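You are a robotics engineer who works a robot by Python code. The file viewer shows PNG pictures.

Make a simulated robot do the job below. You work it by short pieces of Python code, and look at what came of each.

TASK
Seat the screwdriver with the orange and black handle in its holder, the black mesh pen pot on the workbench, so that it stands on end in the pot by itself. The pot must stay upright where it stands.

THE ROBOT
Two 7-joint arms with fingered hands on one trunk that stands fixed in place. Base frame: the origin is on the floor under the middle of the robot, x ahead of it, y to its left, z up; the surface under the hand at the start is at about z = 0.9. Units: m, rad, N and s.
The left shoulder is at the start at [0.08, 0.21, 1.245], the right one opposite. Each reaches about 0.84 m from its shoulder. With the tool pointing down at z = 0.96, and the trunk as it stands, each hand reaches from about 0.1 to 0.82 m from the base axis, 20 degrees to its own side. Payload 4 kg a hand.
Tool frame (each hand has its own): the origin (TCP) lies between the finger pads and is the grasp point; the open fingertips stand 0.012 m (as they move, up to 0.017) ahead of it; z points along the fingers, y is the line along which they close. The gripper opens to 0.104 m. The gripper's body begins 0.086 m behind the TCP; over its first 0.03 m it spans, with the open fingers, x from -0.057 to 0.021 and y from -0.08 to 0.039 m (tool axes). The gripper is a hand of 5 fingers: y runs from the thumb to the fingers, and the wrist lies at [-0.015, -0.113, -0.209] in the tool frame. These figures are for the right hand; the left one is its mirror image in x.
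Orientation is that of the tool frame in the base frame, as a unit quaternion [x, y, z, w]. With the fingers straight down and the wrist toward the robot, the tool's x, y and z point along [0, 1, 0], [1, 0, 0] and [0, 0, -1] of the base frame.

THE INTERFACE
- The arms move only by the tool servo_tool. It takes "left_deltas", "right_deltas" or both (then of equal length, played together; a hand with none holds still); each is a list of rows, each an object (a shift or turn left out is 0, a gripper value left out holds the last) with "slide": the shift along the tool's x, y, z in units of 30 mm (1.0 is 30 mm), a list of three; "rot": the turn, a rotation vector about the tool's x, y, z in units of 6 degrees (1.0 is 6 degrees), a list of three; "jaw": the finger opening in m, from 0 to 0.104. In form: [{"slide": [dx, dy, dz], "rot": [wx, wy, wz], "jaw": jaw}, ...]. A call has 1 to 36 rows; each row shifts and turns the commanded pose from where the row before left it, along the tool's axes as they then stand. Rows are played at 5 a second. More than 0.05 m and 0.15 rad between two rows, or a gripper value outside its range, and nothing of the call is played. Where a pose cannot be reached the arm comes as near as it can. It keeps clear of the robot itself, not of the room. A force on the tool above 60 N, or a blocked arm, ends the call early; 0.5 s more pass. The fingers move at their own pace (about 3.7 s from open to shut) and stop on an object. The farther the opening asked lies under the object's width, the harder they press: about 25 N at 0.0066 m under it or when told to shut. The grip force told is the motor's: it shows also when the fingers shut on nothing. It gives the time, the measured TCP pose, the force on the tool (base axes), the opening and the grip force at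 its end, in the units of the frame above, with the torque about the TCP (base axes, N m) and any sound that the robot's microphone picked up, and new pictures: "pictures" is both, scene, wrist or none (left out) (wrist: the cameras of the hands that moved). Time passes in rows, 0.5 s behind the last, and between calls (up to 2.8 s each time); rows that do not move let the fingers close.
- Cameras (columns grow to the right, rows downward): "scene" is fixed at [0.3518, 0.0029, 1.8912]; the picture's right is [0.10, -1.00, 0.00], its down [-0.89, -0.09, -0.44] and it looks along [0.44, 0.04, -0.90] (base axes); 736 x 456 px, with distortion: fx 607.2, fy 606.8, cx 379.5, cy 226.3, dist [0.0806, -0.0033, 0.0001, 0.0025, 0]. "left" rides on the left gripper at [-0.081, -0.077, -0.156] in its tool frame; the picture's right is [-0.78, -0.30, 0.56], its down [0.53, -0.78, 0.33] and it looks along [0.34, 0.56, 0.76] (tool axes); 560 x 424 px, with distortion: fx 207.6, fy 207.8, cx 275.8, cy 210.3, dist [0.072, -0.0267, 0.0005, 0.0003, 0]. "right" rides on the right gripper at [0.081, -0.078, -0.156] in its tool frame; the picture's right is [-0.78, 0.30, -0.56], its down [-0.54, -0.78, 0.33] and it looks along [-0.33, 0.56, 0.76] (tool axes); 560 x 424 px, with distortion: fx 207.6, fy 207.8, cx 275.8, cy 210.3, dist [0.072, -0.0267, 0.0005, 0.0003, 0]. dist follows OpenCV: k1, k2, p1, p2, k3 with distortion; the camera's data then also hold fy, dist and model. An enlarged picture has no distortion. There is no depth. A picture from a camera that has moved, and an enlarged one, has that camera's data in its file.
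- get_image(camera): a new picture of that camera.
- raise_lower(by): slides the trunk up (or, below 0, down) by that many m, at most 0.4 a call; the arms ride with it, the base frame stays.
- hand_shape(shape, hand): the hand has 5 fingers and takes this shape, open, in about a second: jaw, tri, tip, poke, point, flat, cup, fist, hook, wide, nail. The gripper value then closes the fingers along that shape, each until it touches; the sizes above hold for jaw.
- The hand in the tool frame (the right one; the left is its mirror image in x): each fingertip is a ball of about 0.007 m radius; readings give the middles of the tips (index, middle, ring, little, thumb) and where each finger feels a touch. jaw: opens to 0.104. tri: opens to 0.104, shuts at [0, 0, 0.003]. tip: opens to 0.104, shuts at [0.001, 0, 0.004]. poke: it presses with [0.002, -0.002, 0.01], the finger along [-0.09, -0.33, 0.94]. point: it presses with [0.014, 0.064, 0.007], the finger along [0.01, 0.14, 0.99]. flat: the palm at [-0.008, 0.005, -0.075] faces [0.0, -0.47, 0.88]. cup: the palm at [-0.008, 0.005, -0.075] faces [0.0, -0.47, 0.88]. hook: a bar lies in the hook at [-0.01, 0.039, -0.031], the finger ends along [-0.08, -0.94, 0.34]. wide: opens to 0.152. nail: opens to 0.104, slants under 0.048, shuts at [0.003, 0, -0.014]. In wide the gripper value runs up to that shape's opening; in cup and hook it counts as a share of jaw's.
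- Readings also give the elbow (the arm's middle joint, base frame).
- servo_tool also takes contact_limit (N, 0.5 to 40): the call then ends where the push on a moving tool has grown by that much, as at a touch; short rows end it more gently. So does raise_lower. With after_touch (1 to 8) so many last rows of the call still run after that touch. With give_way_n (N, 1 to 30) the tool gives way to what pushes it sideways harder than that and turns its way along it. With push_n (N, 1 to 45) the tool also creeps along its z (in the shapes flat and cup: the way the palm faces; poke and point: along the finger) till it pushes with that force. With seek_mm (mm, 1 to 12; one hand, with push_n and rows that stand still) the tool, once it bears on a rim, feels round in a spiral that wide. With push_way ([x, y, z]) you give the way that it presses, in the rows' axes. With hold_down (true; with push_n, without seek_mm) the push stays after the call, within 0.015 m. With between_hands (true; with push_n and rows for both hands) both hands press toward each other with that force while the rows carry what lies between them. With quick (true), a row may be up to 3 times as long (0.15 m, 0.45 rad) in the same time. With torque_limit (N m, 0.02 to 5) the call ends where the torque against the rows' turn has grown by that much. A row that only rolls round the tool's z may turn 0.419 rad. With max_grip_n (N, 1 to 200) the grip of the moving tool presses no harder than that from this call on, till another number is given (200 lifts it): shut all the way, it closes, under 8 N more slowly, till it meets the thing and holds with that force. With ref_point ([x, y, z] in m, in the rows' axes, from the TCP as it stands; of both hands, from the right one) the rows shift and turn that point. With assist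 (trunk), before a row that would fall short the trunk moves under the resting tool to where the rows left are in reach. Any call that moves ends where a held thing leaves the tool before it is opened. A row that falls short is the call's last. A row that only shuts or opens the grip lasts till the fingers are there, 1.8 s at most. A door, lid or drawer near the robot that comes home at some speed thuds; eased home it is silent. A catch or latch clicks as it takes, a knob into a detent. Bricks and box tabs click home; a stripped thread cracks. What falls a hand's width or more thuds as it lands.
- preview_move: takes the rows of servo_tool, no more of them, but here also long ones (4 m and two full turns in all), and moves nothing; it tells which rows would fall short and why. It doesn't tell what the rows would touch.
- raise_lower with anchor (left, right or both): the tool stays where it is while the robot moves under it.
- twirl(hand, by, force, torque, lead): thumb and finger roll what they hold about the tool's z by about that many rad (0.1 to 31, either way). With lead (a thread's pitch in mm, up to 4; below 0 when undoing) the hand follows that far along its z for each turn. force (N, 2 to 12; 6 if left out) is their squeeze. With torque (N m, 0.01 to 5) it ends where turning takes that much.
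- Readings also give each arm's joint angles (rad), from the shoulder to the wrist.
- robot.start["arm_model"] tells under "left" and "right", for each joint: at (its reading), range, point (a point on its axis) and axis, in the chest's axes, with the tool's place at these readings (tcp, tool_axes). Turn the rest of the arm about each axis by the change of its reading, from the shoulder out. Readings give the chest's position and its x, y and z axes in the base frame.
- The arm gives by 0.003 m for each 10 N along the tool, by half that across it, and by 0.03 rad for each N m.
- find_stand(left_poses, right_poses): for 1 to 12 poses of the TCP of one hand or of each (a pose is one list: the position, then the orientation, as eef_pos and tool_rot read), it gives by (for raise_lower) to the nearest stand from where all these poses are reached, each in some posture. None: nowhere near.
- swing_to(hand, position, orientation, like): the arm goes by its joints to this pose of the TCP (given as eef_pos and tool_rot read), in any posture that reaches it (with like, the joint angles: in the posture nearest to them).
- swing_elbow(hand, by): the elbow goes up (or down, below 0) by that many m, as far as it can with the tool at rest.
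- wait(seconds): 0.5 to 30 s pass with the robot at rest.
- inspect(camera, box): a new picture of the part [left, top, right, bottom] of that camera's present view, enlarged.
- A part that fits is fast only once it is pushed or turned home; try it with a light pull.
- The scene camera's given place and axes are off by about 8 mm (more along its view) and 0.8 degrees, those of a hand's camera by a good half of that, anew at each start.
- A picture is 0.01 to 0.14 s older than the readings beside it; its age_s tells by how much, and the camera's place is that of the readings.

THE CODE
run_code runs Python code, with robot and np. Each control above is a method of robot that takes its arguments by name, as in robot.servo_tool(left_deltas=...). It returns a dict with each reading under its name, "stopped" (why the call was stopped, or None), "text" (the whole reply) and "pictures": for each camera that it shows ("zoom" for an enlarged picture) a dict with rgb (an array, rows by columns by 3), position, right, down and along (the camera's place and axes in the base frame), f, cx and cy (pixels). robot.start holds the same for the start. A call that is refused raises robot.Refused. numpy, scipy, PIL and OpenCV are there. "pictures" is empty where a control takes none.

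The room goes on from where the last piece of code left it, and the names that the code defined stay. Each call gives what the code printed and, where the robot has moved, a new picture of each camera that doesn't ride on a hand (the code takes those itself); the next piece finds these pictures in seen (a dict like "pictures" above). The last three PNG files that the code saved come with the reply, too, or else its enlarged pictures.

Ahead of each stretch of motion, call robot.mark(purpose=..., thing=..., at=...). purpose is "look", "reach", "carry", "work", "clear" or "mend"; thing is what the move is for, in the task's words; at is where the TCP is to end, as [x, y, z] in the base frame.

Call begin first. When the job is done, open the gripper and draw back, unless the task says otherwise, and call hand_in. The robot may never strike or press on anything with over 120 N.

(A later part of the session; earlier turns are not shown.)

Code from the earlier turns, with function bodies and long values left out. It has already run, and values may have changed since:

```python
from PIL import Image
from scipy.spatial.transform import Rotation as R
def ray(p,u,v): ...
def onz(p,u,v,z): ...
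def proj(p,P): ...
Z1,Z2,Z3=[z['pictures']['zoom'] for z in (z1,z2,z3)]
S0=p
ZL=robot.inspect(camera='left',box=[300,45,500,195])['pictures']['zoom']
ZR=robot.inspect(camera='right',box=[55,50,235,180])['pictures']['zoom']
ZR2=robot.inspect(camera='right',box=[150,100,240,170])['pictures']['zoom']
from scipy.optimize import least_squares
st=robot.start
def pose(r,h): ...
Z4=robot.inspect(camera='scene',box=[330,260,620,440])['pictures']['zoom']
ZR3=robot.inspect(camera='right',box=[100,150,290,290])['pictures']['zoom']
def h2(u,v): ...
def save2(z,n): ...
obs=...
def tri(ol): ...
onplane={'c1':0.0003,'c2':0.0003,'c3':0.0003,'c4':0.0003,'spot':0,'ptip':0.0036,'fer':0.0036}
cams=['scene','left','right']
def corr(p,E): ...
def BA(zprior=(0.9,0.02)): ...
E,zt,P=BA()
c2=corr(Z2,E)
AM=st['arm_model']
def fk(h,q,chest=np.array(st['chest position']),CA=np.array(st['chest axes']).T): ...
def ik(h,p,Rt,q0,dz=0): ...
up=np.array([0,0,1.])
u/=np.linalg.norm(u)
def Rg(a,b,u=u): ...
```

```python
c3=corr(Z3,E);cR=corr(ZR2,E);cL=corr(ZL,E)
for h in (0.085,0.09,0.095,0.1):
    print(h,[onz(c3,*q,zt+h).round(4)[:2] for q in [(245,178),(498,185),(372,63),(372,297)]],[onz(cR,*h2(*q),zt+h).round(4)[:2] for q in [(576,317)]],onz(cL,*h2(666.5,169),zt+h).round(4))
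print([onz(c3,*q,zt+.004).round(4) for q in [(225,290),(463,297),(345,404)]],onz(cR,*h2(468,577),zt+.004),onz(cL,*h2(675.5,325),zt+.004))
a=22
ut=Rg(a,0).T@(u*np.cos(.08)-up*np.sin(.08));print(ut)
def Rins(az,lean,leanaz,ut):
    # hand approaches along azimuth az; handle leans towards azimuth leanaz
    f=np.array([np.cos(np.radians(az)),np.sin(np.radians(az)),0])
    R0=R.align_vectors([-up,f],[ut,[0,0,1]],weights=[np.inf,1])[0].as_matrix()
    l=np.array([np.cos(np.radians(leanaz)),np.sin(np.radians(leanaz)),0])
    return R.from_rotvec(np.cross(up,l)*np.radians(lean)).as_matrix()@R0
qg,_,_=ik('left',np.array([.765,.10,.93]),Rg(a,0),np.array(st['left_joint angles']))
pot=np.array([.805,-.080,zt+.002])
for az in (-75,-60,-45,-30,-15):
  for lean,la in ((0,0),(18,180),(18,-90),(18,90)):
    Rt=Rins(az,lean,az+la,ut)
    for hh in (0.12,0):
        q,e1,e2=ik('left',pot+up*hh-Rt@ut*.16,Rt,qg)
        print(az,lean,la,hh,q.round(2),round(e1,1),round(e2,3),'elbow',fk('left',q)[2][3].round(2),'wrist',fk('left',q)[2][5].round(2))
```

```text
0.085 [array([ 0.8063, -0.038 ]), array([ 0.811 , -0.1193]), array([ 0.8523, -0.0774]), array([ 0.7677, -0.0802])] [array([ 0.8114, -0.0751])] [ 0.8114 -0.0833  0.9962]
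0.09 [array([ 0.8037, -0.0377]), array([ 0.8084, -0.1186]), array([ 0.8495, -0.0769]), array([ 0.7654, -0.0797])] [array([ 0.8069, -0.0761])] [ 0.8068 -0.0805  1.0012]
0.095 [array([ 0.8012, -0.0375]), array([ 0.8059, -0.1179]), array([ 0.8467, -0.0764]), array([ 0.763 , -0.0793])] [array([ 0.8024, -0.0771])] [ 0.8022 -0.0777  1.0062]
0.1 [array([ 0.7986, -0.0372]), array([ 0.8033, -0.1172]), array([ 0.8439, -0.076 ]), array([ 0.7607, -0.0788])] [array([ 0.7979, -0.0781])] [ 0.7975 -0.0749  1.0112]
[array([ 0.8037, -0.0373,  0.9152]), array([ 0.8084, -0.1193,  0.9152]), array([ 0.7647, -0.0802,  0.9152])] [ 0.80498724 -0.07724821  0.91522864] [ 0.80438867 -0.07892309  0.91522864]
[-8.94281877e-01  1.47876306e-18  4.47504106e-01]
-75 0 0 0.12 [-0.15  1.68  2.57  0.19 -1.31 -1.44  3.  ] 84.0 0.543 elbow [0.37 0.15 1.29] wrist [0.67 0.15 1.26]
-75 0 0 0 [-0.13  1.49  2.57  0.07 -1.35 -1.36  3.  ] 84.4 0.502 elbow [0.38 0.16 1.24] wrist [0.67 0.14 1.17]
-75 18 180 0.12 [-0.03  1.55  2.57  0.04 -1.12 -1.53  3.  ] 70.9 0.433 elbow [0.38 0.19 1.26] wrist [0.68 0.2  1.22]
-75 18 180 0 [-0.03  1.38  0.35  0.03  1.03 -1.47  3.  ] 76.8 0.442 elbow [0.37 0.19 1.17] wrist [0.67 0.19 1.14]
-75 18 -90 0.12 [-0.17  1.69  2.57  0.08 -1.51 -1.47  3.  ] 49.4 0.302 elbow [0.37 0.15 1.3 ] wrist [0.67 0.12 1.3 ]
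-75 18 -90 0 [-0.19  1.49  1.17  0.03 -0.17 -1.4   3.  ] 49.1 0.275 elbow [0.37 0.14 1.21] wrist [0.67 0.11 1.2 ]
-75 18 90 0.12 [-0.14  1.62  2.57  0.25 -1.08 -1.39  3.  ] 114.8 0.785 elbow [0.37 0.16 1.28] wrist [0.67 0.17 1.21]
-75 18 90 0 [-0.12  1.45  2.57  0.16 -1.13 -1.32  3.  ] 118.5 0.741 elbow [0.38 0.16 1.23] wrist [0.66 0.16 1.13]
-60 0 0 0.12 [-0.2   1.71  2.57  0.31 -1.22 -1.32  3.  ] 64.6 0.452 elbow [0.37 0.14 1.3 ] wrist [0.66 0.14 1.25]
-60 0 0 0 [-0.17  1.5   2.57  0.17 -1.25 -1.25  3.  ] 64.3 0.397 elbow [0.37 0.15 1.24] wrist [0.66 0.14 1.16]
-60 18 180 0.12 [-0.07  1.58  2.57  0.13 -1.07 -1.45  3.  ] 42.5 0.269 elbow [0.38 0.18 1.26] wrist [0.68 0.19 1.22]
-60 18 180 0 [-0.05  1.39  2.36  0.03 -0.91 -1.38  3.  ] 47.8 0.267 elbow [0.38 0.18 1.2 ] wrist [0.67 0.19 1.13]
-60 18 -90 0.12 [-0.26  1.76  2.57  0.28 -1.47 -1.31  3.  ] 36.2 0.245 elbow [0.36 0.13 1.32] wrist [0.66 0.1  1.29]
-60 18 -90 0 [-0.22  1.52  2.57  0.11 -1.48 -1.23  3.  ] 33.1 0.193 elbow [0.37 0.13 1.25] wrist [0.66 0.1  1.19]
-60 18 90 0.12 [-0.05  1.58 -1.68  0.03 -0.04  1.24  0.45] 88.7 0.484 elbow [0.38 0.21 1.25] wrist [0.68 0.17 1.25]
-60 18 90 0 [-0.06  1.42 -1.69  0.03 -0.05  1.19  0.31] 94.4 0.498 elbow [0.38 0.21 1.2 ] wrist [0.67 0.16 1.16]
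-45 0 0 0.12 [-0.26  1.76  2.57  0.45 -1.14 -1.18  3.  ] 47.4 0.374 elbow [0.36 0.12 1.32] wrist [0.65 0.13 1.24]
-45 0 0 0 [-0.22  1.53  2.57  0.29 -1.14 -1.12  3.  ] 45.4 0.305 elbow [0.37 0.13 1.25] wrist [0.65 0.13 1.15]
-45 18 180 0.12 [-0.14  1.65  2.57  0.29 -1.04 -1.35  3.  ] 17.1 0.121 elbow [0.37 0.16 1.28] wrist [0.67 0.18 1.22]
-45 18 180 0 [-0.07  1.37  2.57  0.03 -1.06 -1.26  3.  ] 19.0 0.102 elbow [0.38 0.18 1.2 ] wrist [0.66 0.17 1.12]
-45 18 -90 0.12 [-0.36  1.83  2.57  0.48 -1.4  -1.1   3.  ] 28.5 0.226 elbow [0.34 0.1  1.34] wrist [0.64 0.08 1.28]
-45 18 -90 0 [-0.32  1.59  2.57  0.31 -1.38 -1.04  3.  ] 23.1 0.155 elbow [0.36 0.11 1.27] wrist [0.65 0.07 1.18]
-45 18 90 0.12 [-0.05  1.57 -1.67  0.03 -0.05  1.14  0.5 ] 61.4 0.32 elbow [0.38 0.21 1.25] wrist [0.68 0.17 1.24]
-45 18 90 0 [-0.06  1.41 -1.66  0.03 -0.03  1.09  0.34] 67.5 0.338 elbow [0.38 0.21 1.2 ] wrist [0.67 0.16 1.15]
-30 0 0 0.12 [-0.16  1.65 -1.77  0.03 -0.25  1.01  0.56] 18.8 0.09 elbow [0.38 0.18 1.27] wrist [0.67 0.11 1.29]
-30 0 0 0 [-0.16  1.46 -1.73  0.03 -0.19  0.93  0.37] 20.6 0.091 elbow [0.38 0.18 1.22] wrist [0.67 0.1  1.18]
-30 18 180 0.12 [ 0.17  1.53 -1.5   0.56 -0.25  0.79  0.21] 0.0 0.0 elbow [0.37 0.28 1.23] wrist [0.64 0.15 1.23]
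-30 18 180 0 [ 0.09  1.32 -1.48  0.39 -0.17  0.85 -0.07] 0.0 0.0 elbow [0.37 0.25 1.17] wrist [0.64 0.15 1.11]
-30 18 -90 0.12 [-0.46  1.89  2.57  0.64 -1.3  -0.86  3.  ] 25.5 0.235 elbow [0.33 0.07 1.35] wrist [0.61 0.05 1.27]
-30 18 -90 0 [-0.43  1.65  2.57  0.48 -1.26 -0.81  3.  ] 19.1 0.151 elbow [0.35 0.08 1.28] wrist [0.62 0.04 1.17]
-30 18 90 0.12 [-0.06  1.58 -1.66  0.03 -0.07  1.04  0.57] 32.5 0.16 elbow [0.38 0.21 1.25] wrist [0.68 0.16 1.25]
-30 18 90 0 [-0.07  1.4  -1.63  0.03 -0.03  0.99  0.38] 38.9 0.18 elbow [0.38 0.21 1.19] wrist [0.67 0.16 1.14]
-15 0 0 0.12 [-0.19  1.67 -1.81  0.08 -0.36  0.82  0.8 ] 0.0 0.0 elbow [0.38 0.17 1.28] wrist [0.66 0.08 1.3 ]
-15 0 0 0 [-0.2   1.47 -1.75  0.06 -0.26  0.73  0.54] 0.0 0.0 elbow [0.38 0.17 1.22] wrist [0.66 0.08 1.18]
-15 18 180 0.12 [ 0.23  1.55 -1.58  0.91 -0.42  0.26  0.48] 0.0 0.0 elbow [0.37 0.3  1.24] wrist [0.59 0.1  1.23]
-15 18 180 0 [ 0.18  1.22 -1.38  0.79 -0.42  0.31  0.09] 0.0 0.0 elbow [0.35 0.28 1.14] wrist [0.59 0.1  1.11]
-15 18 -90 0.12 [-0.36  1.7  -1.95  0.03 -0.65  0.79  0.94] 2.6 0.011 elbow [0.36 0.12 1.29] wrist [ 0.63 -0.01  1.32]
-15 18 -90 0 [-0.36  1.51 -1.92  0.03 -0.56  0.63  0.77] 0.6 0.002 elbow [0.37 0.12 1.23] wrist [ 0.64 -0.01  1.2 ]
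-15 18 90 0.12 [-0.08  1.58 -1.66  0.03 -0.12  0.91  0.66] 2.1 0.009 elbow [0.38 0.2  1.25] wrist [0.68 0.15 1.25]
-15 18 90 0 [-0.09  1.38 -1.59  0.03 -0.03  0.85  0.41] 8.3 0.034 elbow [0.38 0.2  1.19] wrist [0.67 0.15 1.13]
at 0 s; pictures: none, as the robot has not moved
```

```python
from scipy.spatial.transform import Slerp
pot=np.array([.804,-.078,zt+.002])
def track(h,wps,q,n=12,dz=0):
    out=[]
    for (p0,R0),(p1,R1) in zip(wps[:-1],wps[1:]):
        sl=Slerp([0,1],R.from_matrix([R0,R1]))
        for s in np.linspace(0,1,n+1)[1:]:
            qn,e1,e2=ik(h,p0+(p1-p0)*s,sl(s).as_matrix(),q,dz);out.append((qn,e1,e2,np.abs(qn-q).max()));q=qn
    return out
g=np.array([.762,.104,.93])
for az in (-10,5,20,35,50):
  for lean,la in ((0,0),(18,180),(18,-90),(18,90)):
    Rt=Rins(az,lean,az+la,ut)
    o=track('left',[(g,Rg(a,0)),(g+up*.08,Rg(a,0)),(pot+up*.12-Rt@ut*.16,Rt),(pot-Rt@ut*.16,Rt)],qg,n=8)
    print(az,lean,la,'err',round(max(x[1] for x in o),1),'step',round(max(x[3] for x in o),2),o[15][0].round(2),o[-1][0].round(2))
```

```text
-10 0 0 err 0.0 step 1.2 [-0.12  1.59 -1.03  0.31  1.79 -0.72 -2.06] [-0.14  1.36 -0.82  0.29  1.72 -0.62 -2.3 ]
-10 18 180 err 0.0 step 0.3 [ 0.22  1.6  -1.68  0.98 -0.48  0.09  0.64] [ 0.18  1.19 -1.35  0.87 -0.66  0.16  0.3 ]
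-10 18 -90 err 2.0 step 0.77 [-0.38  1.69 -1.05  0.03  1.47 -0.75 -2.05] [-0.38  1.49 -0.97  0.05  1.49 -0.59 -2.19]
-10 18 90 err 0.0 step 0.38 [ 0.06  1.61 -1.73  0.36 -0.07  0.66  0.71] [-0.03  1.37 -1.48  0.18 -0.15  0.72  0.44]
5 0 0 err 0.0 step 0.79 [-0.1   1.59 -1.26  0.51  1.35 -0.53 -1.32] [-0.1   1.37 -1.25  0.51  1.29 -0.35 -1.38]
5 18 180 err 0.0 step 0.24 [ 0.1   1.69 -1.83  1.04  0.14 -0.34  0.24] [ 0.08  1.23 -1.47  0.93 -0.33 -0.29  0.13]
5 18 -90 err 9.3 step 0.64 [-0.46  1.68 -1.06  0.03  1.07 -0.64 -1.57] [-0.46  1.48 -1.03  0.03  1.04 -0.46 -1.57]
5 18 90 err 0.0 step 0.27 [ 0.15  1.74 -1.95  0.78  0.23  0.1   0.68] [ 0.14  1.35 -1.56  0.69 -0.07  0.11  0.44]
20 0 0 err 0.0 step 0.51 [-0.2   1.62 -1.36  0.49  0.84 -0.6  -0.68] [-0.21  1.4  -1.36  0.48  0.55 -0.44 -0.45]
20 18 180 err 0.0 step 0.29 [-0.09  1.6  -1.7   0.91  0.2  -0.69  0.07] [-0.13  1.29 -1.55  0.8  -0.26 -0.64  0.23]
20 18 -90 err 25.3 step 0.41 [-0.51  1.66 -1.12  0.03  0.73 -0.63 -1.1 ] [-0.51  1.48 -1.21  0.03  0.7  -0.47 -0.96]
20 18 90 err 0.0 step 0.25 [ 0.13  1.64 -1.68  0.93  0.42 -0.4   0.28] [ 0.09  1.26 -1.4   0.85 -0.1  -0.34  0.34]
35 0 0 err 0.0 step 0.36 [-0.45  1.64 -1.32  0.17  0.53 -0.7  -0.4 ] [-0.45  1.45 -1.37  0.15  0.34 -0.57 -0.14]
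35 18 180 err 0.0 step 0.26 [-0.37  1.56 -1.61  0.56  0.16 -0.89  0.04] [-0.44  1.33 -1.55  0.4  -0.15 -0.8   0.27]
35 18 -90 err 44.9 step 0.33 [-0.54  1.65 -1.25  0.03  0.57 -0.68 -0.73] [-0.53  1.48 -1.35  0.03  0.54 -0.56 -0.56]
35 18 90 err 0.0 step 0.21 [-0.02  1.59 -1.57  0.9   0.24 -0.78  0.36] [-0.05  1.31 -1.51  0.82 -0.15 -0.71  0.56]
50 0 0 err 18.4 step 0.25 [-0.56  1.65 -1.37  0.03  0.36 -0.8  -0.15] [-0.56  1.46 -1.47  0.03  0.29 -0.7   0.09]
50 18 180 err 20.9 step 0.22 [-0.68  1.55 -1.56  0.03  0.11 -0.87  0.04] [-0.67  1.36 -1.6   0.03  0.   -0.82  0.28]
50 18 -90 err 64.2 step 0.41 [-0.56  1.64 -1.35  0.03  0.49 -0.77 -0.47] [-0.55  1.48 -1.41  0.03  0.45 -0.67 -0.3 ]
50 18 90 err 0.0 step 0.18 [-0.24  1.58 -1.55  0.67  0.18 -1.04  0.42] [-0.29  1.35 -1.52  0.57 -0.09 -0.97  0.62]
at 0 s; pictures: none, as the robot has not moved
```

```python
def rows_from(p0,R0,poses,jaws=None):
    rows=[];p,Rc=p0,R0
    for i,(p1,R1) in enumerate(poses):
        r={'slide':[float(x) for x in Rc.T@(p1-p)/.03],'rot':[float(x) for x in R.from_matrix(Rc.T@R1).as_rotvec()/np.radians(6)]}
        if jaws is not None: r['jaw']=float(jaws[i])
        rows.append(r);p,Rc=p1,R1
    return rows
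def ease(n): 
    t=np.linspace(0,1,n+1)[1:];return t*t*(3-2*t)
def bez(ps,s):
    ps=[np.array(p) for p in ps]
    while len(ps)>1: ps=[a_+(b_-a_)*s for a_,b_ in zip(ps[:-1],ps[1:])]
    return ps[0]
def path(ps,R0,R1,n):
    sl=Slerp([0,1],R.from_matrix([R0,R1]))
    return [(bez(ps,s),sl(min(s,1)).as_matrix()) for s in ease(n)]
def show(r,h='left'):
    print('stopped',r['stopped'],'t',r['t'])
    for k in ('eef_pos','tool_rot','contact_force','torque','gripper_width','grip_force','fingertips','joint angles'): print(k,r[h+'_'+k])
    print('chest',r['chest position'],[ (k,r[k]) for k in r if 'touch' in k or 'sound' in k])
u=P['tip']-np.array([.733,.1327,0]);u[2]=0;u/=np.linalg.norm(u)
a=20;RG=Rg(a,0,u)
g=np.array([.733,.1327,zt+.019])+u*.046
pre=g+up*.065-u*.012
p0,R0=pose(st,'left')
ps=path([p0,pre+up*.14-u*.05,pre],R0,RG,20)
rows=rows_from(p0,R0,ps,np.linspace(.104,.064,21)[1:])
print(pre,max(np.linalg.norm(r['slide']) for r in rows)*.03)
pv=robot.preview_move(left_deltas=rows);print(pv['text'])
```

```text
[0.75702248 0.10863924 0.99522864] 0.03570539272298441
every row is in reach
left fingertips at the last pose, as now bent (base frame): [[0.802, 0.145, 0.996], [0.792, 0.157, 0.989], [0.78, 0.17, 0.987], [0.764, 0.182, 1.0], [0.715, 0.067, 0.994]]
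at 0 s; pictures: scene
```

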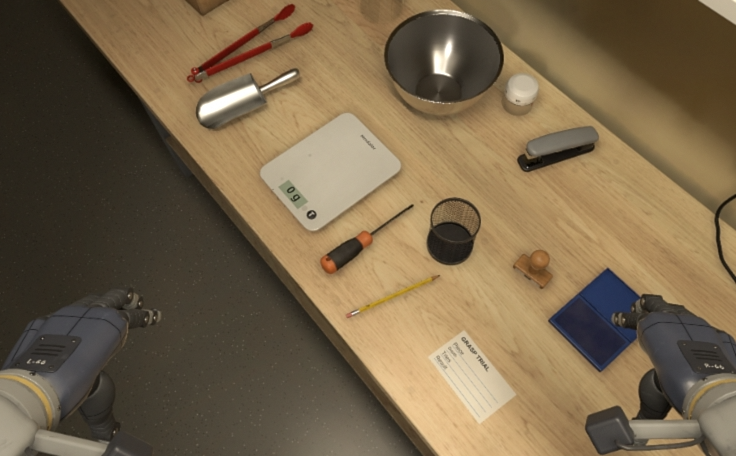

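```python
robot.mark(purpose='reach',thing='screwdriver with the orange and black handle',at=[float(x) for x in g])
r1=robot.servo_tool(left_deltas=rows,pictures='wrist');show(r1)
W1=r1['pictures']['left'];W1['cam']='left';save2(W1,'a')
ZR4=robot.inspect(camera='right',box=[25,20,205,150])['pictures']['zoom'];ZR4['cam']='right';save2(ZR4,'b')
Z5=robot.inspect(camera='scene',box=[270,170,470,300])['pictures']['zoom'];Z5['cam']='scene';save2(Z5,'c')
```

```text
stopped None t 5.1
eef_pos [0.7586, 0.1095, 0.996]
tool_rot [0.38, 0.909, -0.066, 0.159]
contact_force [-0.8, 0.3, 0.2]
torque [0.02, 0.02, -0.02]
gripper_width 0.0636
grip_force 0.0
fingertips [[-0.0056, 0.0394, 0.004], [0.0106, 0.0391, 0.0041], [0.0269, 0.0399, -0.0005], [0.0428, 0.0427, -0.0119], [-0.0002, -0.0397, 0.0025]]
joint angles [0.12, 1.363, -1.288, 0.705, 0.62, -1.164, 1.571]
chest [0.0048, -0.0012, 1.2448] []
at 5 s; pictures: scene, a.png, b.png, c.png
```

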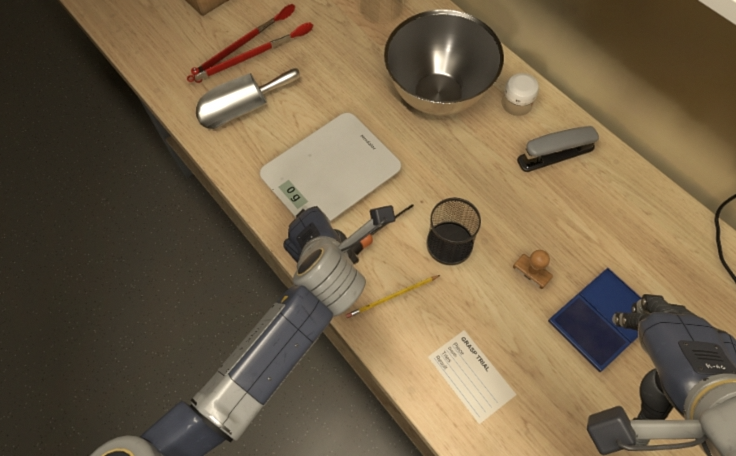

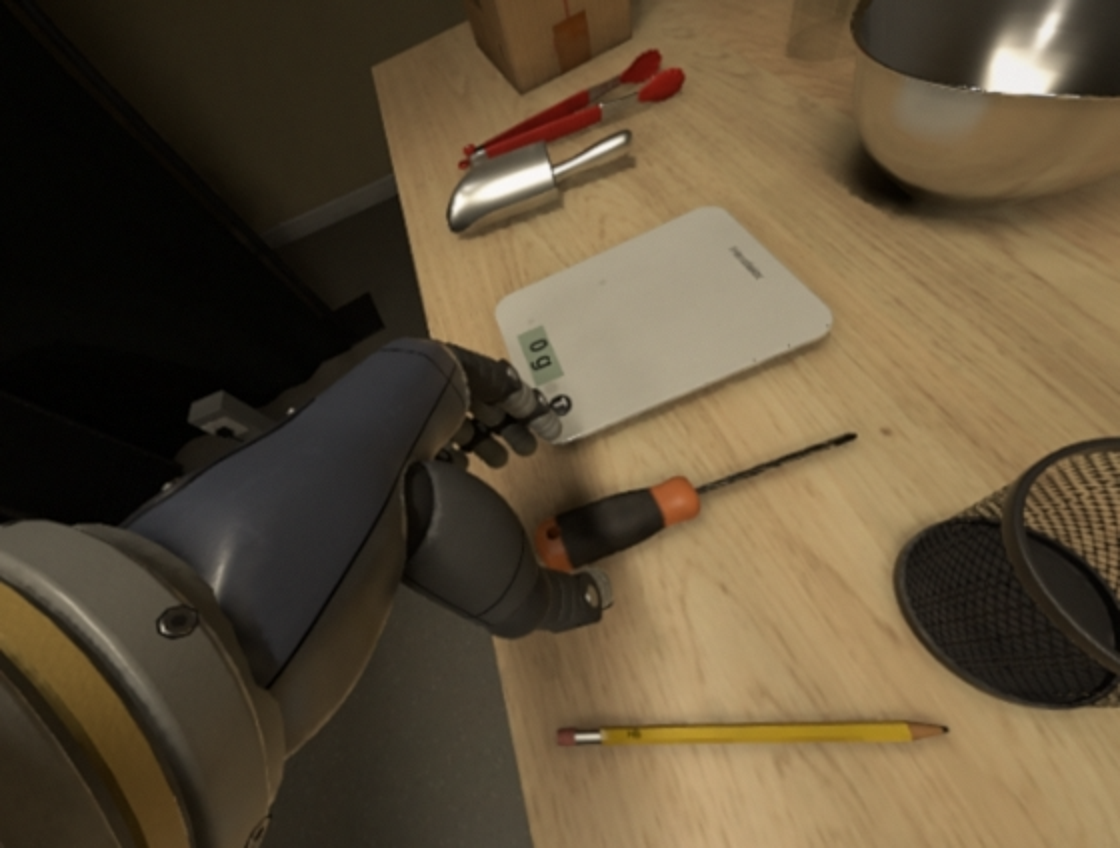

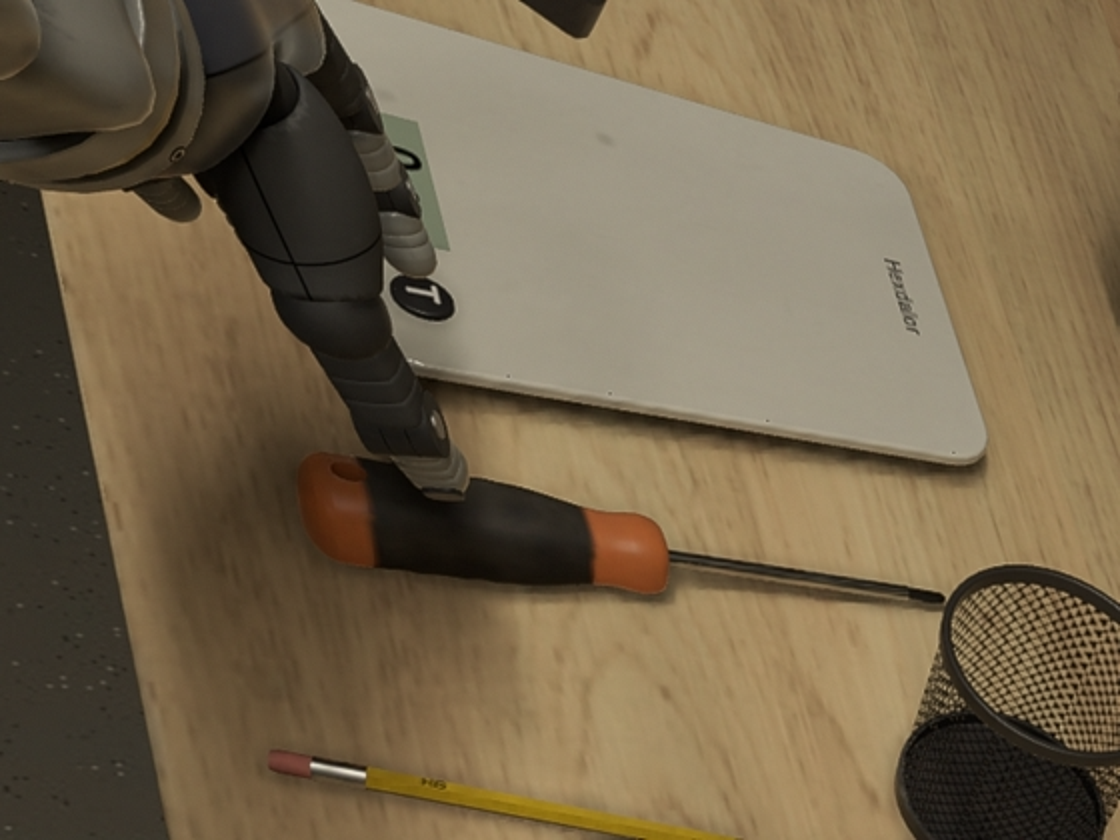

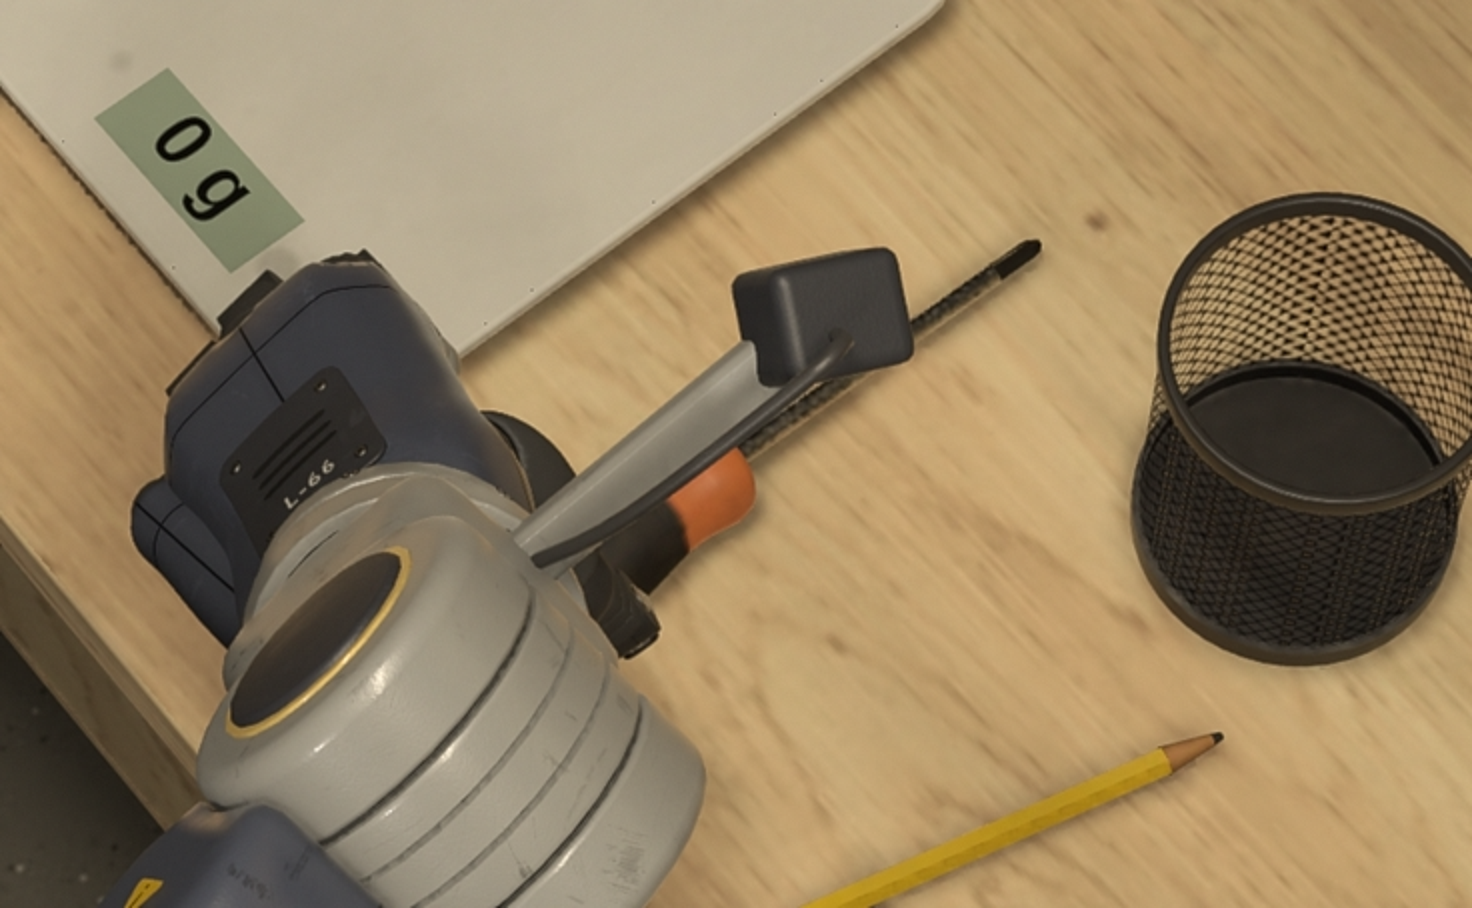

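```python
for k,uv in {'tip':(857,435),'ptip':(949,729.5),'T':(560.5,405.5),'hole':(552.5,534),'spot':(886.5,431.5),'fer':(588,737)}.items(): obs[k].append((W1,h2(*uv)))
obs['d1']=[(Z5,h2(305,220)),(ZR,h2(250,59)),(ZL,h2(143,582)),(W1,h2(565,375))]
obs['d2']=[(Z5,h2(168,68)),(ZL,h2(51,582)),(W1,h2(544,325))]
E,zt,P=BA()
ZL2=robot.inspect(camera='left',box=[255,190,440,320])['pictures']['zoom'];ZL2['cam']='left';save2(ZL2,'a')
p1,R1=pose(r1,'left')
ft=p1+np.array(r1['left_fingertips'])@R1.T
print(ft, proj(corr(ZR4,E),ft)*2)
print(ZR4['position'],ZR4['along'])
```

```text
cost 11.913803297207414 z 0.9018743819640573 0.002999563036524101
{'scene': array([-0.0019,  0.0031,  0.0067,  0.0045,  0.0031,  0.0063]), 'left': array([-0.0035,  0.0013, -0.0037, -0.0035, -0.0009, -0.0039]), 'right': array([ 0.0017,  0.0028,  0.006 , -0.0015,  0.002 , -0.0021])}
tip [ 0.8824 -0.01    0.9071] [0.0021 0.0015 0.0032]
ptip [ 0.7493 -0.0637  0.9053] [0.0019 0.0016 0.003 ]
T [0.8395 0.1706 0.9189] [0.0016 0.0012 0.0031]
hole [0.7505 0.1283 0.9321] [0.0016 0.0013 0.003 ]
spot [ 0.8929 -0.0245  0.9018] [0.002  0.0015 0.003 ]
c1 [ 0.6572 -0.1083  0.9021] [0.0019 0.0017 0.003 ]
c2 [ 0.6072 -0.051   0.9022] [0.0018 0.0017 0.003 ]
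c3 [ 0.5113 -0.1342  0.9022] [0.002 0.002 0.003]
c4 [ 0.5612 -0.1919  0.9022] [0.002  0.0021 0.003 ]
ink [ 0.7875 -0.3473  0.9113] [0.0035 0.0028 0.0054]
fer [0.6697 0.0736 0.9057] [0.0016 0.0014 0.003 ]
d1 [0.8664 0.1804 0.9176] [0.0017 0.0012 0.0031]
d2 [0.9099 0.2232 0.9163] [0.0017 0.0012 0.0031]
[[0.79129259 0.13246877 0.99416962]
 [0.78039891 0.14308207 0.98858164]
 [0.76909943 0.15566671 0.98738219]
 [0.75786344 0.17102577 0.99271715]
 [0.73107863 0.08087167 0.99368215]] [[406.95091615 245.4338368 ]
 [343.62752942 248.15465457]
 [267.50377339 233.39287688]
 [171.51637267 189.69406163]
 [435.13369123 460.17829591]]
[ 0.4432 -0.1547  1.4087] [ 0.5537 -0.3336 -0.7629]
at 5 s; pictures: a.png
```

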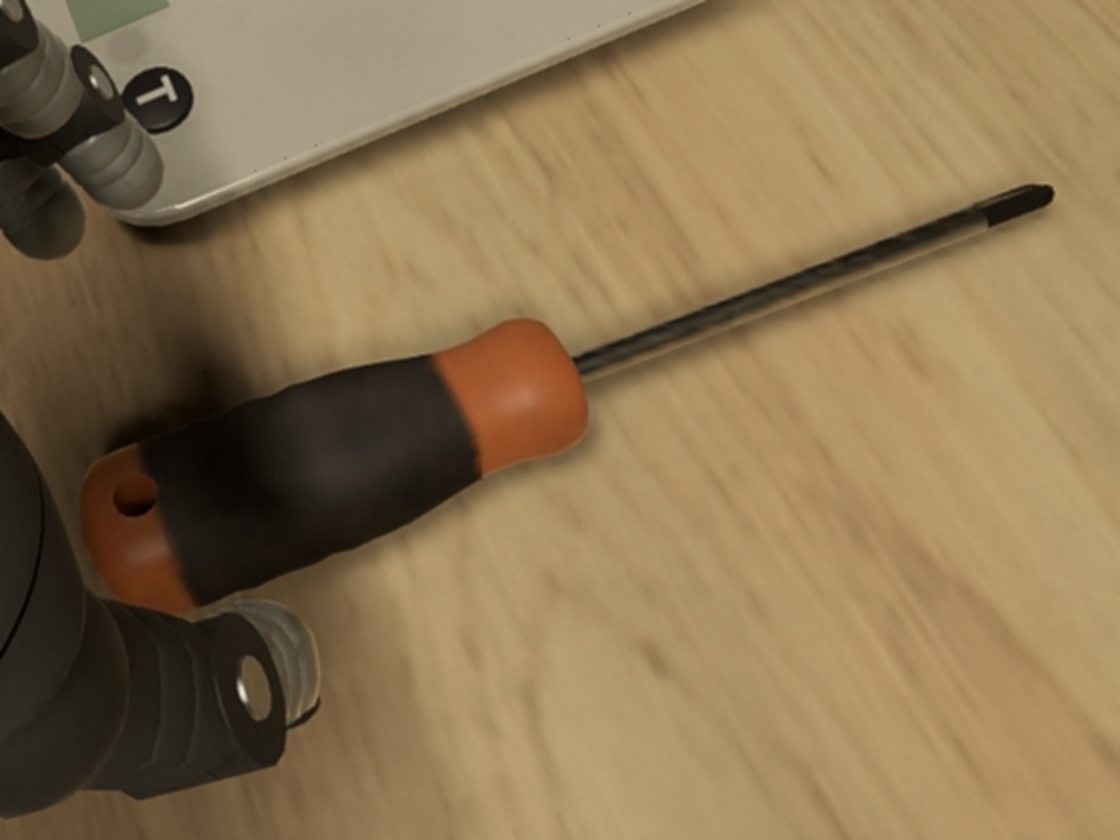

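```python
known=[(ZL2,h2(127,172),ft[0]),(ZL2,h2(48,224),ft[1]),(ZR4,h2(410,251),ft[0])]
def BA(zprior=(0.9,0.01),quiet=False):
    keys=list(obs)
    x0=np.concatenate([np.zeros(18),[0.91]]+[tri(obs[k])[0] for k in keys])
    def res(x):
        E={c:x[6*i:6*i+6] for i,c in enumerate(cams)};r=[]
        r+=list(E['scene']/np.array([.005,.005,.008,.008,.008,.008]))
        for c in cams[1:]: r+=list(E[c]/np.array([.003,.003,.004,.005,.005,.005]))
        r.append((x[18]-zprior[0])/zprior[1])
        for p,uv,Q in known:
            o,d=ray(corr(p,E),*uv);r+=list(np.cross(Q-o,d)/0.0015)
        for i,k in enumerate(keys):
            P=x[19+3*i:22+3*i]
            for p,uv in obs[k]:
                o,d=ray(corr(p,E),*uv);r+=list(np.cross(P-o,d)/0.0007)
            if k in onplane: r.append((P[2]-x[18]-onplane[k])/0.0004)
        return np.array(r)
    s=least_squares(res,x0);x=s.x
    cov=np.linalg.inv(s.jac.T@s.jac);sd=np.sqrt(np.diag(cov))
    E={c:x[6*i:6*i+6] for i,c in enumerate(cams)}
    print('cost',s.cost,'z',x[18],sd[18]);print({c:E[c].round(4) for c in E})
    P={k:x[19+3*i:22+3*i] for i,k in enumerate(keys)}
    return E,x[18],P
E,zt,P=BA()
cl,cr,cs=corr(ZL2,E),corr(ZR,E),corr(Z2,E)
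print(proj(cl,ft)*2)
F,e=tri([(cl,h2(456,415.5)),(cr,h2(392,362)),(cs,(328,253))]);print(F,e)
B,e=tri([(cl,h2(167.5,525)),(cr,h2(164.5,327.5)),(cs,(195,347))]);print(B,e)
tip=P['tip'];ax=(tip-B)/np.linalg.norm(tip-B);print(tip,ax,(F-B)/np.linalg.norm(F-B))
def rad(p,uv):
    o,d=ray(p,*uv);n=np.cross(d,ax);n/=np.linalg.norm(n)
    s=np.linalg.lstsq(np.stack([-ax,-d],1),o-tip,rcond=None)[0][0]
    return round(float(s),4),round(float((o-tip)@n),4)
print('L',[rad(cl,h2(*q)) for q in [(138,443),(197,607),(300,381),(352,548),(430,355),(482,476),(520,319),(560,453),(573,358),(582,378)]])
print('R',[rad(cr,h2(*q)) for q in [(154,271),(175,384),(285,292),(300,400),(387,323),(397,401),(440,329),(452,410)]])
print('S',[rad(cs,q) for q in [(169,308),(221,386),(250,251),(298,331),(309,225),(347,281),(347,196),(386,257),(160,385)]])
c3=corr(Z3,E);cR=corr(ZR2,E);cL=corr(ZL,E)
print('rim',tri([(c3,(371.5,180.5)),(cR,h2(576,317)),(cL,h2(666.5,169))]),'base',tri([(c3,(344,293.5)),(cR,h2(468,577)),(cL,h2(675.5,325))]))
```

```text
cost 9.309190333161574 z 0.9027176773182277 0.002144602879170415
{'scene': array([-0.0015,  0.0012,  0.0073,  0.0039,  0.002 ,  0.0068]), 'left': array([-0.0033, -0.0006, -0.0036, -0.0046, -0.0034, -0.0027]), 'right': array([ 0.0013,  0.0015,  0.006 , -0.0008,  0.0022, -0.0016])}
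[[ 123.56953826  166.35555209]
 [  50.12994478  218.07723515]
 [ -39.34496269  255.11641389]
 [-155.61907891  270.40893214]
 [ 258.69226339  656.57893848]]
[0.7950648  0.08120042 0.91423142] [0.0003, 0.0001, 0.0003]
[0.75144839 0.12466669 0.91894666] [0.0003, 0.0003, 0.0004]
[ 0.8832358  -0.00892374  0.9080085 ] [ 0.70109635 -0.71068829 -0.05818995] [ 0.70625725 -0.70382611 -0.07635125]
L [(0.1882, -0.0169), (0.1881, 0.0166), (0.1531, -0.017), (0.1556, 0.0165), (0.1267, -0.0127), (0.1266, 0.0125), (0.1072, -0.0131), (0.1108, 0.0136), (0.1006, -0.0023), (0.1006, 0.0019)]
R [(0.1883, -0.0163), (0.1875, 0.0172), (0.1548, -0.0167), (0.1545, 0.0172), (0.1266, -0.0122), (0.1261, 0.0133), (0.1107, -0.0131), (0.1093, 0.0138)]
S [(0.1874, -0.0173), (0.1883, 0.0165), (0.1504, -0.0174), (0.153, 0.0165), (0.1263, -0.0128), (0.1268, 0.012), (0.1079, -0.0135), (0.1092, 0.0132), (0.2063, 0.0035)]
rim (array([ 0.80903553, -0.07746615,  0.99921795]), [0.001, 0.0006, 0.0008]) base (array([ 0.81078232, -0.07786393,  0.90789659]), [0.0011, 0.0006, 0.001])
at 5 s; pictures: none, as the robot has not moved
```

```python
u=ax.copy();u[2]=0;u/=np.linalg.norm(u);RG=Rg(20,0,u)
g=tip-ax*.160;g[2]=.9195
ps=path([p1,g+up*.03,g],R1,RG,10)
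rows=rows_from(p1,R1,ps,np.linspace(.064,.054,11)[1:])
robot.mark(purpose='reach',thing='screwdriver with the orange and black handle',at=[float(x) for x in g])
r2=robot.servo_tool(left_deltas=rows,contact_limit=5,pictures='wrist');show(r2)
p2,R2=pose(r2,'left')
if r2['stopped'] is None and np.linalg.norm(p2-g)<.004:
    r3=robot.servo_tool(left_deltas=[{'jaw':0.0}],max_grip_n=18,pictures='wrist');show(r3);print(r3['text'])
    W3=r3['pictures']['left']
else: W3=r2['pictures']['left']
save2(W3,'a')
ZR5=robot.inspect(camera='right',box=[25,20,205,150])['pictures']['zoom'];ZR5['cam']='right';save2(ZR5,'b')
```

```text
stopped None t 8.8
eef_pos [0.7686, 0.1037, 0.9192]
tool_rot [0.379, 0.909, -0.067, 0.161]
contact_force [0.0, 0.4, -0.2]
torque [0.0, -0.05, -0.05]
gripper_width 0.0532
grip_force 0.0
fingertips [[-0.006, 0.0342, 0.0044], [0.0104, 0.033, 0.0044], [0.0281, 0.0353, -0.0005], [0.0435, 0.0371, -0.0123], [0.0004, -0.0339, 0.0027]]
joint angles [0.012, 1.271, -1.316, 0.473, 0.59, -0.965, 1.592]
chest [0.0039, -0.0013, 1.2452] []
stopped None t 10.6
eef_pos [0.7686, 0.1036, 0.9194]
tool_rot [0.38, 0.909, -0.067, 0.159]
contact_force [0.2, 0.3, -0.2]
torque [-0.02, -0.03, 0.05]
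gripper_width 0.0258
grip_force 17.7
fingertips [[-0.0065, 0.0207, 0.0039], [0.0112, 0.0193, 0.0032], [0.0278, 0.0139, -0.0007], [0.0411, 0.0164, -0.012], [-0.0007, -0.0229, 0.003]]
joint angles [0.012, 1.271, -1.316, 0.473, 0.59, -0.965, 1.592]
chest [0.0039, -0.0013, 1.2452] [('left_touch', [[-0.0065, 0.0154, 0.0032], [0.0101, 0.0149, 0.0033], [0.0277, 0.0078, -0.0004], None, [0.0002, -0.017, 0.003]])]
t: 10.6
left_eef_pos: [0.7686, 0.1036, 0.9194]
left_tool_rot: [0.38, 0.909, -0.067, 0.159]
left_contact_force: [0.2, 0.3, -0.2]
left_mean force: [0.2, 0.05, 0.15]
left_torque: [-0.02, -0.03, 0.05]
left_gripper_width: 0.0258
left_grip_force: 17.7
left_shape: jaw
left_fingertips: [[-0.0065, 0.0207, 0.0039], [0.0112, 0.0193, 0.0032], [0.0278, 0.0139, -0.0007], [0.0411, 0.0164, -0.012], [-0.0007, -0.0229, 0.003]]
left_touch: [[-0.0065, 0.0154, 0.0032], [0.0101, 0.0149, 0.0033], [0.0277, 0.0078, -0.0004], -, [0.0002, -0.017, 0.003]]
left_joint angles: [0.012, 1.271, -1.316, 0.473, 0.59, -0.965, 1.592]
left_elbow: [0.3667, 0.2341, 1.1512]
right_eef_pos: [0.5201, -0.2363, 1.2541]
right_tool_rot: [0.707, 0.707, 0.0, -0.001]
right_contact_force: [-0.4, 0.3, 1.0]
right_mean force: [0.16, 0.06, -0.12]
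right_torque: [-0.02, 0.02, 0.0]
right_gripper_width: 0.1034
right_grip_force: 0.1
right_shape: jaw
right_fingertips: [[0.0059, 0.0581, 0.0029], [-0.0111, 0.0589, 0.0047], [-0.0284, 0.0592, 0.0], [-0.0425, 0.0569, -0.0193], [-0.0009, -0.0594, 0.0017]]
right_joint angles: [0.653, 1.545, -0.627, 1.593, 0.997, -2.018, 0.543]
right_elbow: [0.3114, -0.3994, 1.2214]
left joints allow a turn about the tool's z of: [0.873, -0.175]
trunk travel left (down, up): [-0.62, 0.22]
chest position: [0.0039, -0.0013, 1.2452]
chest axes: [[1.0, 0.0, -0.0035], [0.0, 1.0, 0.0006], [0.0035, -0.0006, 1.0]]
at 11 s; pictures: scene, a.png, b.png
```

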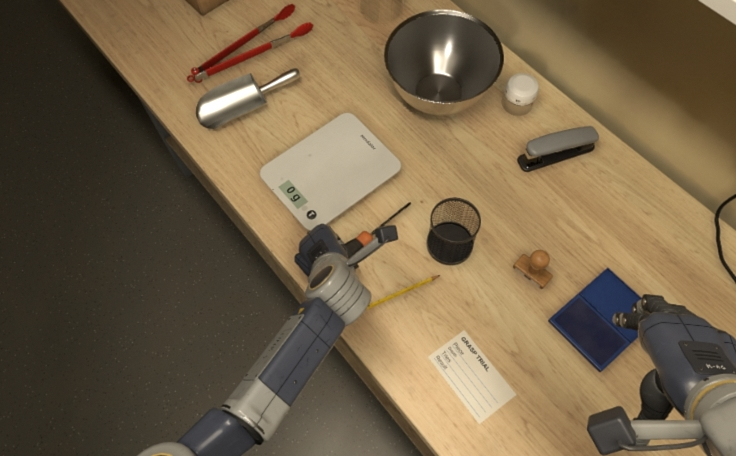

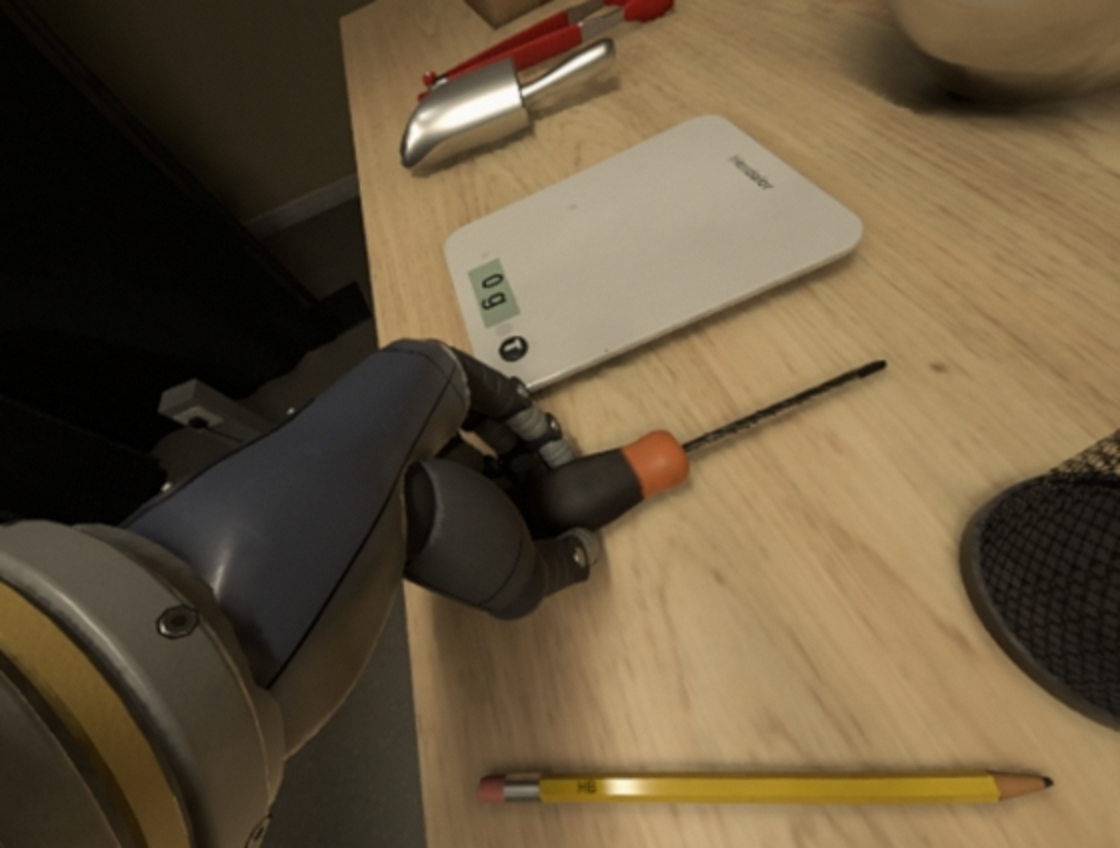

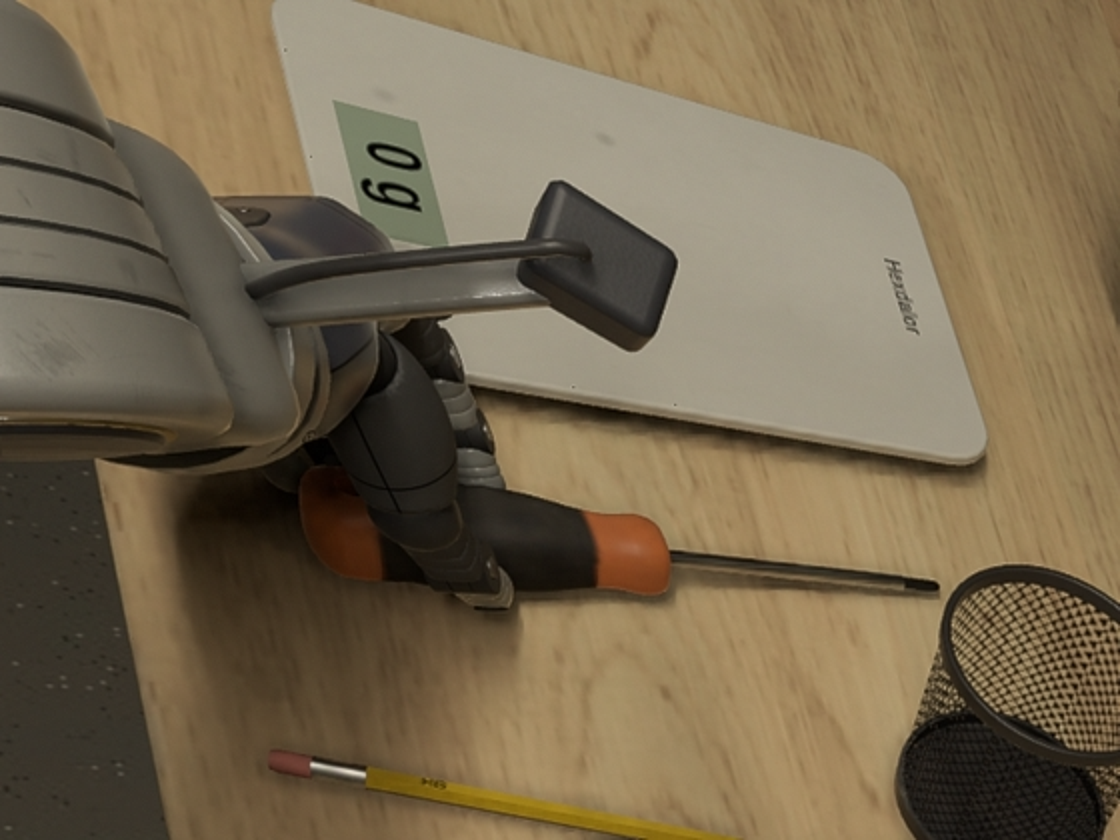

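```python
W3['cam']='left'
for k,uv in {'ptip':(1054,782),'T':(513.5,349),'spot':(938,368),'fer':(523,787),'d1':(522,315),'d2':(498.5,258)}.items(): obs[k].append((W3,h2(*uv)))
E,zt,P=BA()
p3,R3=pose(r3,'left')
Z6=robot.inspect(camera='scene',box=[360,170,500,270])['pictures']['zoom'];Z6['cam']='scene';save2(Z6,'a')
tp,e=tri([(corr(W3,E),h2(887,364)),(corr(ZR5,E),h2(940,586.5))]);print(tp,e,proj(corr(Z6,E),tp)*2)
Fp,e=tri([(corr(W3,E),h2(632.5,473.5)),(corr(ZR5,E),h2(590,549))]);print(Fp,e)
tipT=R3.T@(tp-p3);FT=R3.T@(Fp-p3);ut=(tipT-FT)/np.linalg.norm(tipT-FT);print(tipT,FT,ut,np.linalg.norm(tipT-FT))
c3=corr(Z3,E);cR=corr(ZR2,E);cL=corr(ZL,E)
rim=tri([(c3,(371.5,180.5)),(cR,h2(576,317)),(cL,h2(666.5,169))])[0];base=tri([(c3,(344,293.5)),(cR,h2(468,577)),(cL,h2(675.5,325))])[0];print(rim,base)
pot=(rim+base)/2;pot[2]=zt
def carry(az,lean,la,n=26):
    Rt=Rins(az,lean,az+la,ut);l=np.array([np.cos(np.radians(az+la)),np.sin(np.radians(az+la)),0])
    end=pot+up*.122-l*.012-Rt@tipT
    sl=Slerp([0,1],R.from_matrix([R3,Rt]));t=np.linspace(0,1,n+1)[1:]
    s=ease(n);tr=np.clip((t-.15)/.85,0,1);sr=tr*tr*(3-2*tr)
    return [(bez([p3,p3+up*.2,end+up*.01+(p3-end)*[.5,.5,0],end],a_),sl(b_).as_matrix()) for a_,b_ in zip(s,sr)],Rt,l
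for az in (25,35,45):
    ps,Rt,l=carry(az,23,90)
    o=track('left',[(p3,R3)]+ps,np.array(r3['left_joint angles']),n=1)
    print(az,'rot',np.degrees(R.from_matrix(Rt@R3.T).magnitude()),'err',max(x[1] for x in o),'step',max(x[3] for x in o),o[-1][0].round(2),ps[-1][0])
ps,Rt,l=carry(35,23,90)
for p_,R_ in ps:
    t_=p_+R_@tipT;print(p_.round(3),t_.round(3),round(np.linalg.norm((t_-pot)[:2]),3))
rows=rows_from(p3,R3,ps);print(max(np.linalg.norm(r['rot']) for r in rows)*.105)
print(robot.preview_move(left_deltas=rows)['text'])
```

```text
cost 14.409529221578202 z 0.902658703119851 0.0020472056576807175
{'scene': array([-0.0018,  0.0006,  0.0072,  0.0031,  0.0023,  0.0061]), 'left': array([-0.0038, -0.0008, -0.0033, -0.0055, -0.002 , -0.0029]), 'right': array([ 0.0014,  0.0011,  0.0059, -0.0016,  0.0023, -0.0026])}
[ 0.88639312 -0.00508969  0.90762556] [0.0005, 0.0005] [[569.81243209 299.37447688]]
[0.79245663 0.07848588 0.9162431 ] [0.0002, 0.0002]
[-0.14657398  0.00752057  0.06547378] [-0.03149862 -0.00065427  0.01473882] [-0.91308941  0.06486493  0.4025671 ] 0.12602857784712457
[ 0.80905319 -0.07751865  0.99891537] [ 0.81070788 -0.07799293  0.90756616]
25 rot 120.16853337110196 err 0.00027660360296751456 step 0.07591911570099674 [ 0.09  1.51 -1.52  0.93  0.12 -0.51  0.33] [ 0.78875969 -0.03450169  1.17369305]
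35 rot 114.25531001654053 err 0.000276593961184814 step 0.07340486463972473 [-0.02  1.5  -1.5   0.88  0.06 -0.75  0.39] [ 0.78156957 -0.03882641  1.17369305]
45 rot 108.72124031858282 err 0.00027658600256425246 step 0.07220210783511694 [-0.17  1.51 -1.5   0.76  0.03 -0.94  0.44] [ 0.77523966 -0.04433398  1.17369305]
[0.769 0.104 0.922] [ 0.886 -0.005  0.91 ] 0.106
[0.769 0.104 0.929] [ 0.886 -0.005  0.918] 0.105
[0.769 0.103 0.941] [ 0.886 -0.005  0.929] 0.105
[0.769 0.103 0.956] [ 0.886 -0.006  0.944] 0.105
[0.769 0.102 0.974] [ 0.886 -0.008  0.961] 0.103
[0.769 0.1   0.993] [ 0.884 -0.012  0.978] 0.099
[0.769 0.097 1.014] [ 0.881 -0.017  0.996] 0.093
[0.77  0.094 1.035] [ 0.876 -0.024  1.012] 0.085
[0.77  0.089 1.055] [ 0.871 -0.033  1.026] 0.076
[0.77  0.083 1.075] [ 0.865 -0.041  1.038] 0.066
[0.771 0.076 1.094] [ 0.859 -0.051  1.048] 0.056
[0.772 0.068 1.11 ] [ 0.852 -0.06   1.055] 0.046
[0.773 0.059 1.125] [ 0.845 -0.068  1.059] 0.037
[0.774 0.05  1.138] [ 0.839 -0.075  1.061] 0.029
[0.774 0.039 1.149] [ 0.833 -0.081  1.06 ] 0.023
[0.775 0.029 1.157] [ 0.827 -0.086  1.058] 0.019
[0.776 0.019 1.164] [ 0.823 -0.089  1.054] 0.017
[0.777 0.009 1.168] [ 0.82  -0.091  1.05 ] 0.017
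[ 7.780e-01 -1.000e-03  1.172e+00] [ 0.817 -0.092  1.045] 0.016
[ 0.779 -0.01   1.174] [ 0.816 -0.092  1.04 ] 0.015
[ 0.78  -0.018  1.174] [ 0.815 -0.091  1.036] 0.015
[ 0.78  -0.025  1.175] [ 0.815 -0.09   1.032] 0.014
[ 0.781 -0.031  1.174] [ 0.816 -0.089  1.029] 0.013
[ 0.781 -0.035  1.174] [ 0.816 -0.088  1.027] 0.012
[ 0.781 -0.038  1.174] [ 0.817 -0.088  1.025] 0.012
[ 0.782 -0.039  1.174] [ 0.817 -0.088  1.025] 0.012
0.13539280398312184
every row is in reach
left fingertips at the last pose, as now bent (base frame): [[0.794, -0.055, 1.173], [0.796, -0.046, 1.189], [0.793, -0.036, 1.203], [0.786, -0.035, 1.22], [0.773, -0.019, 1.166]]
at 11 s; pictures: scene, a.png
```

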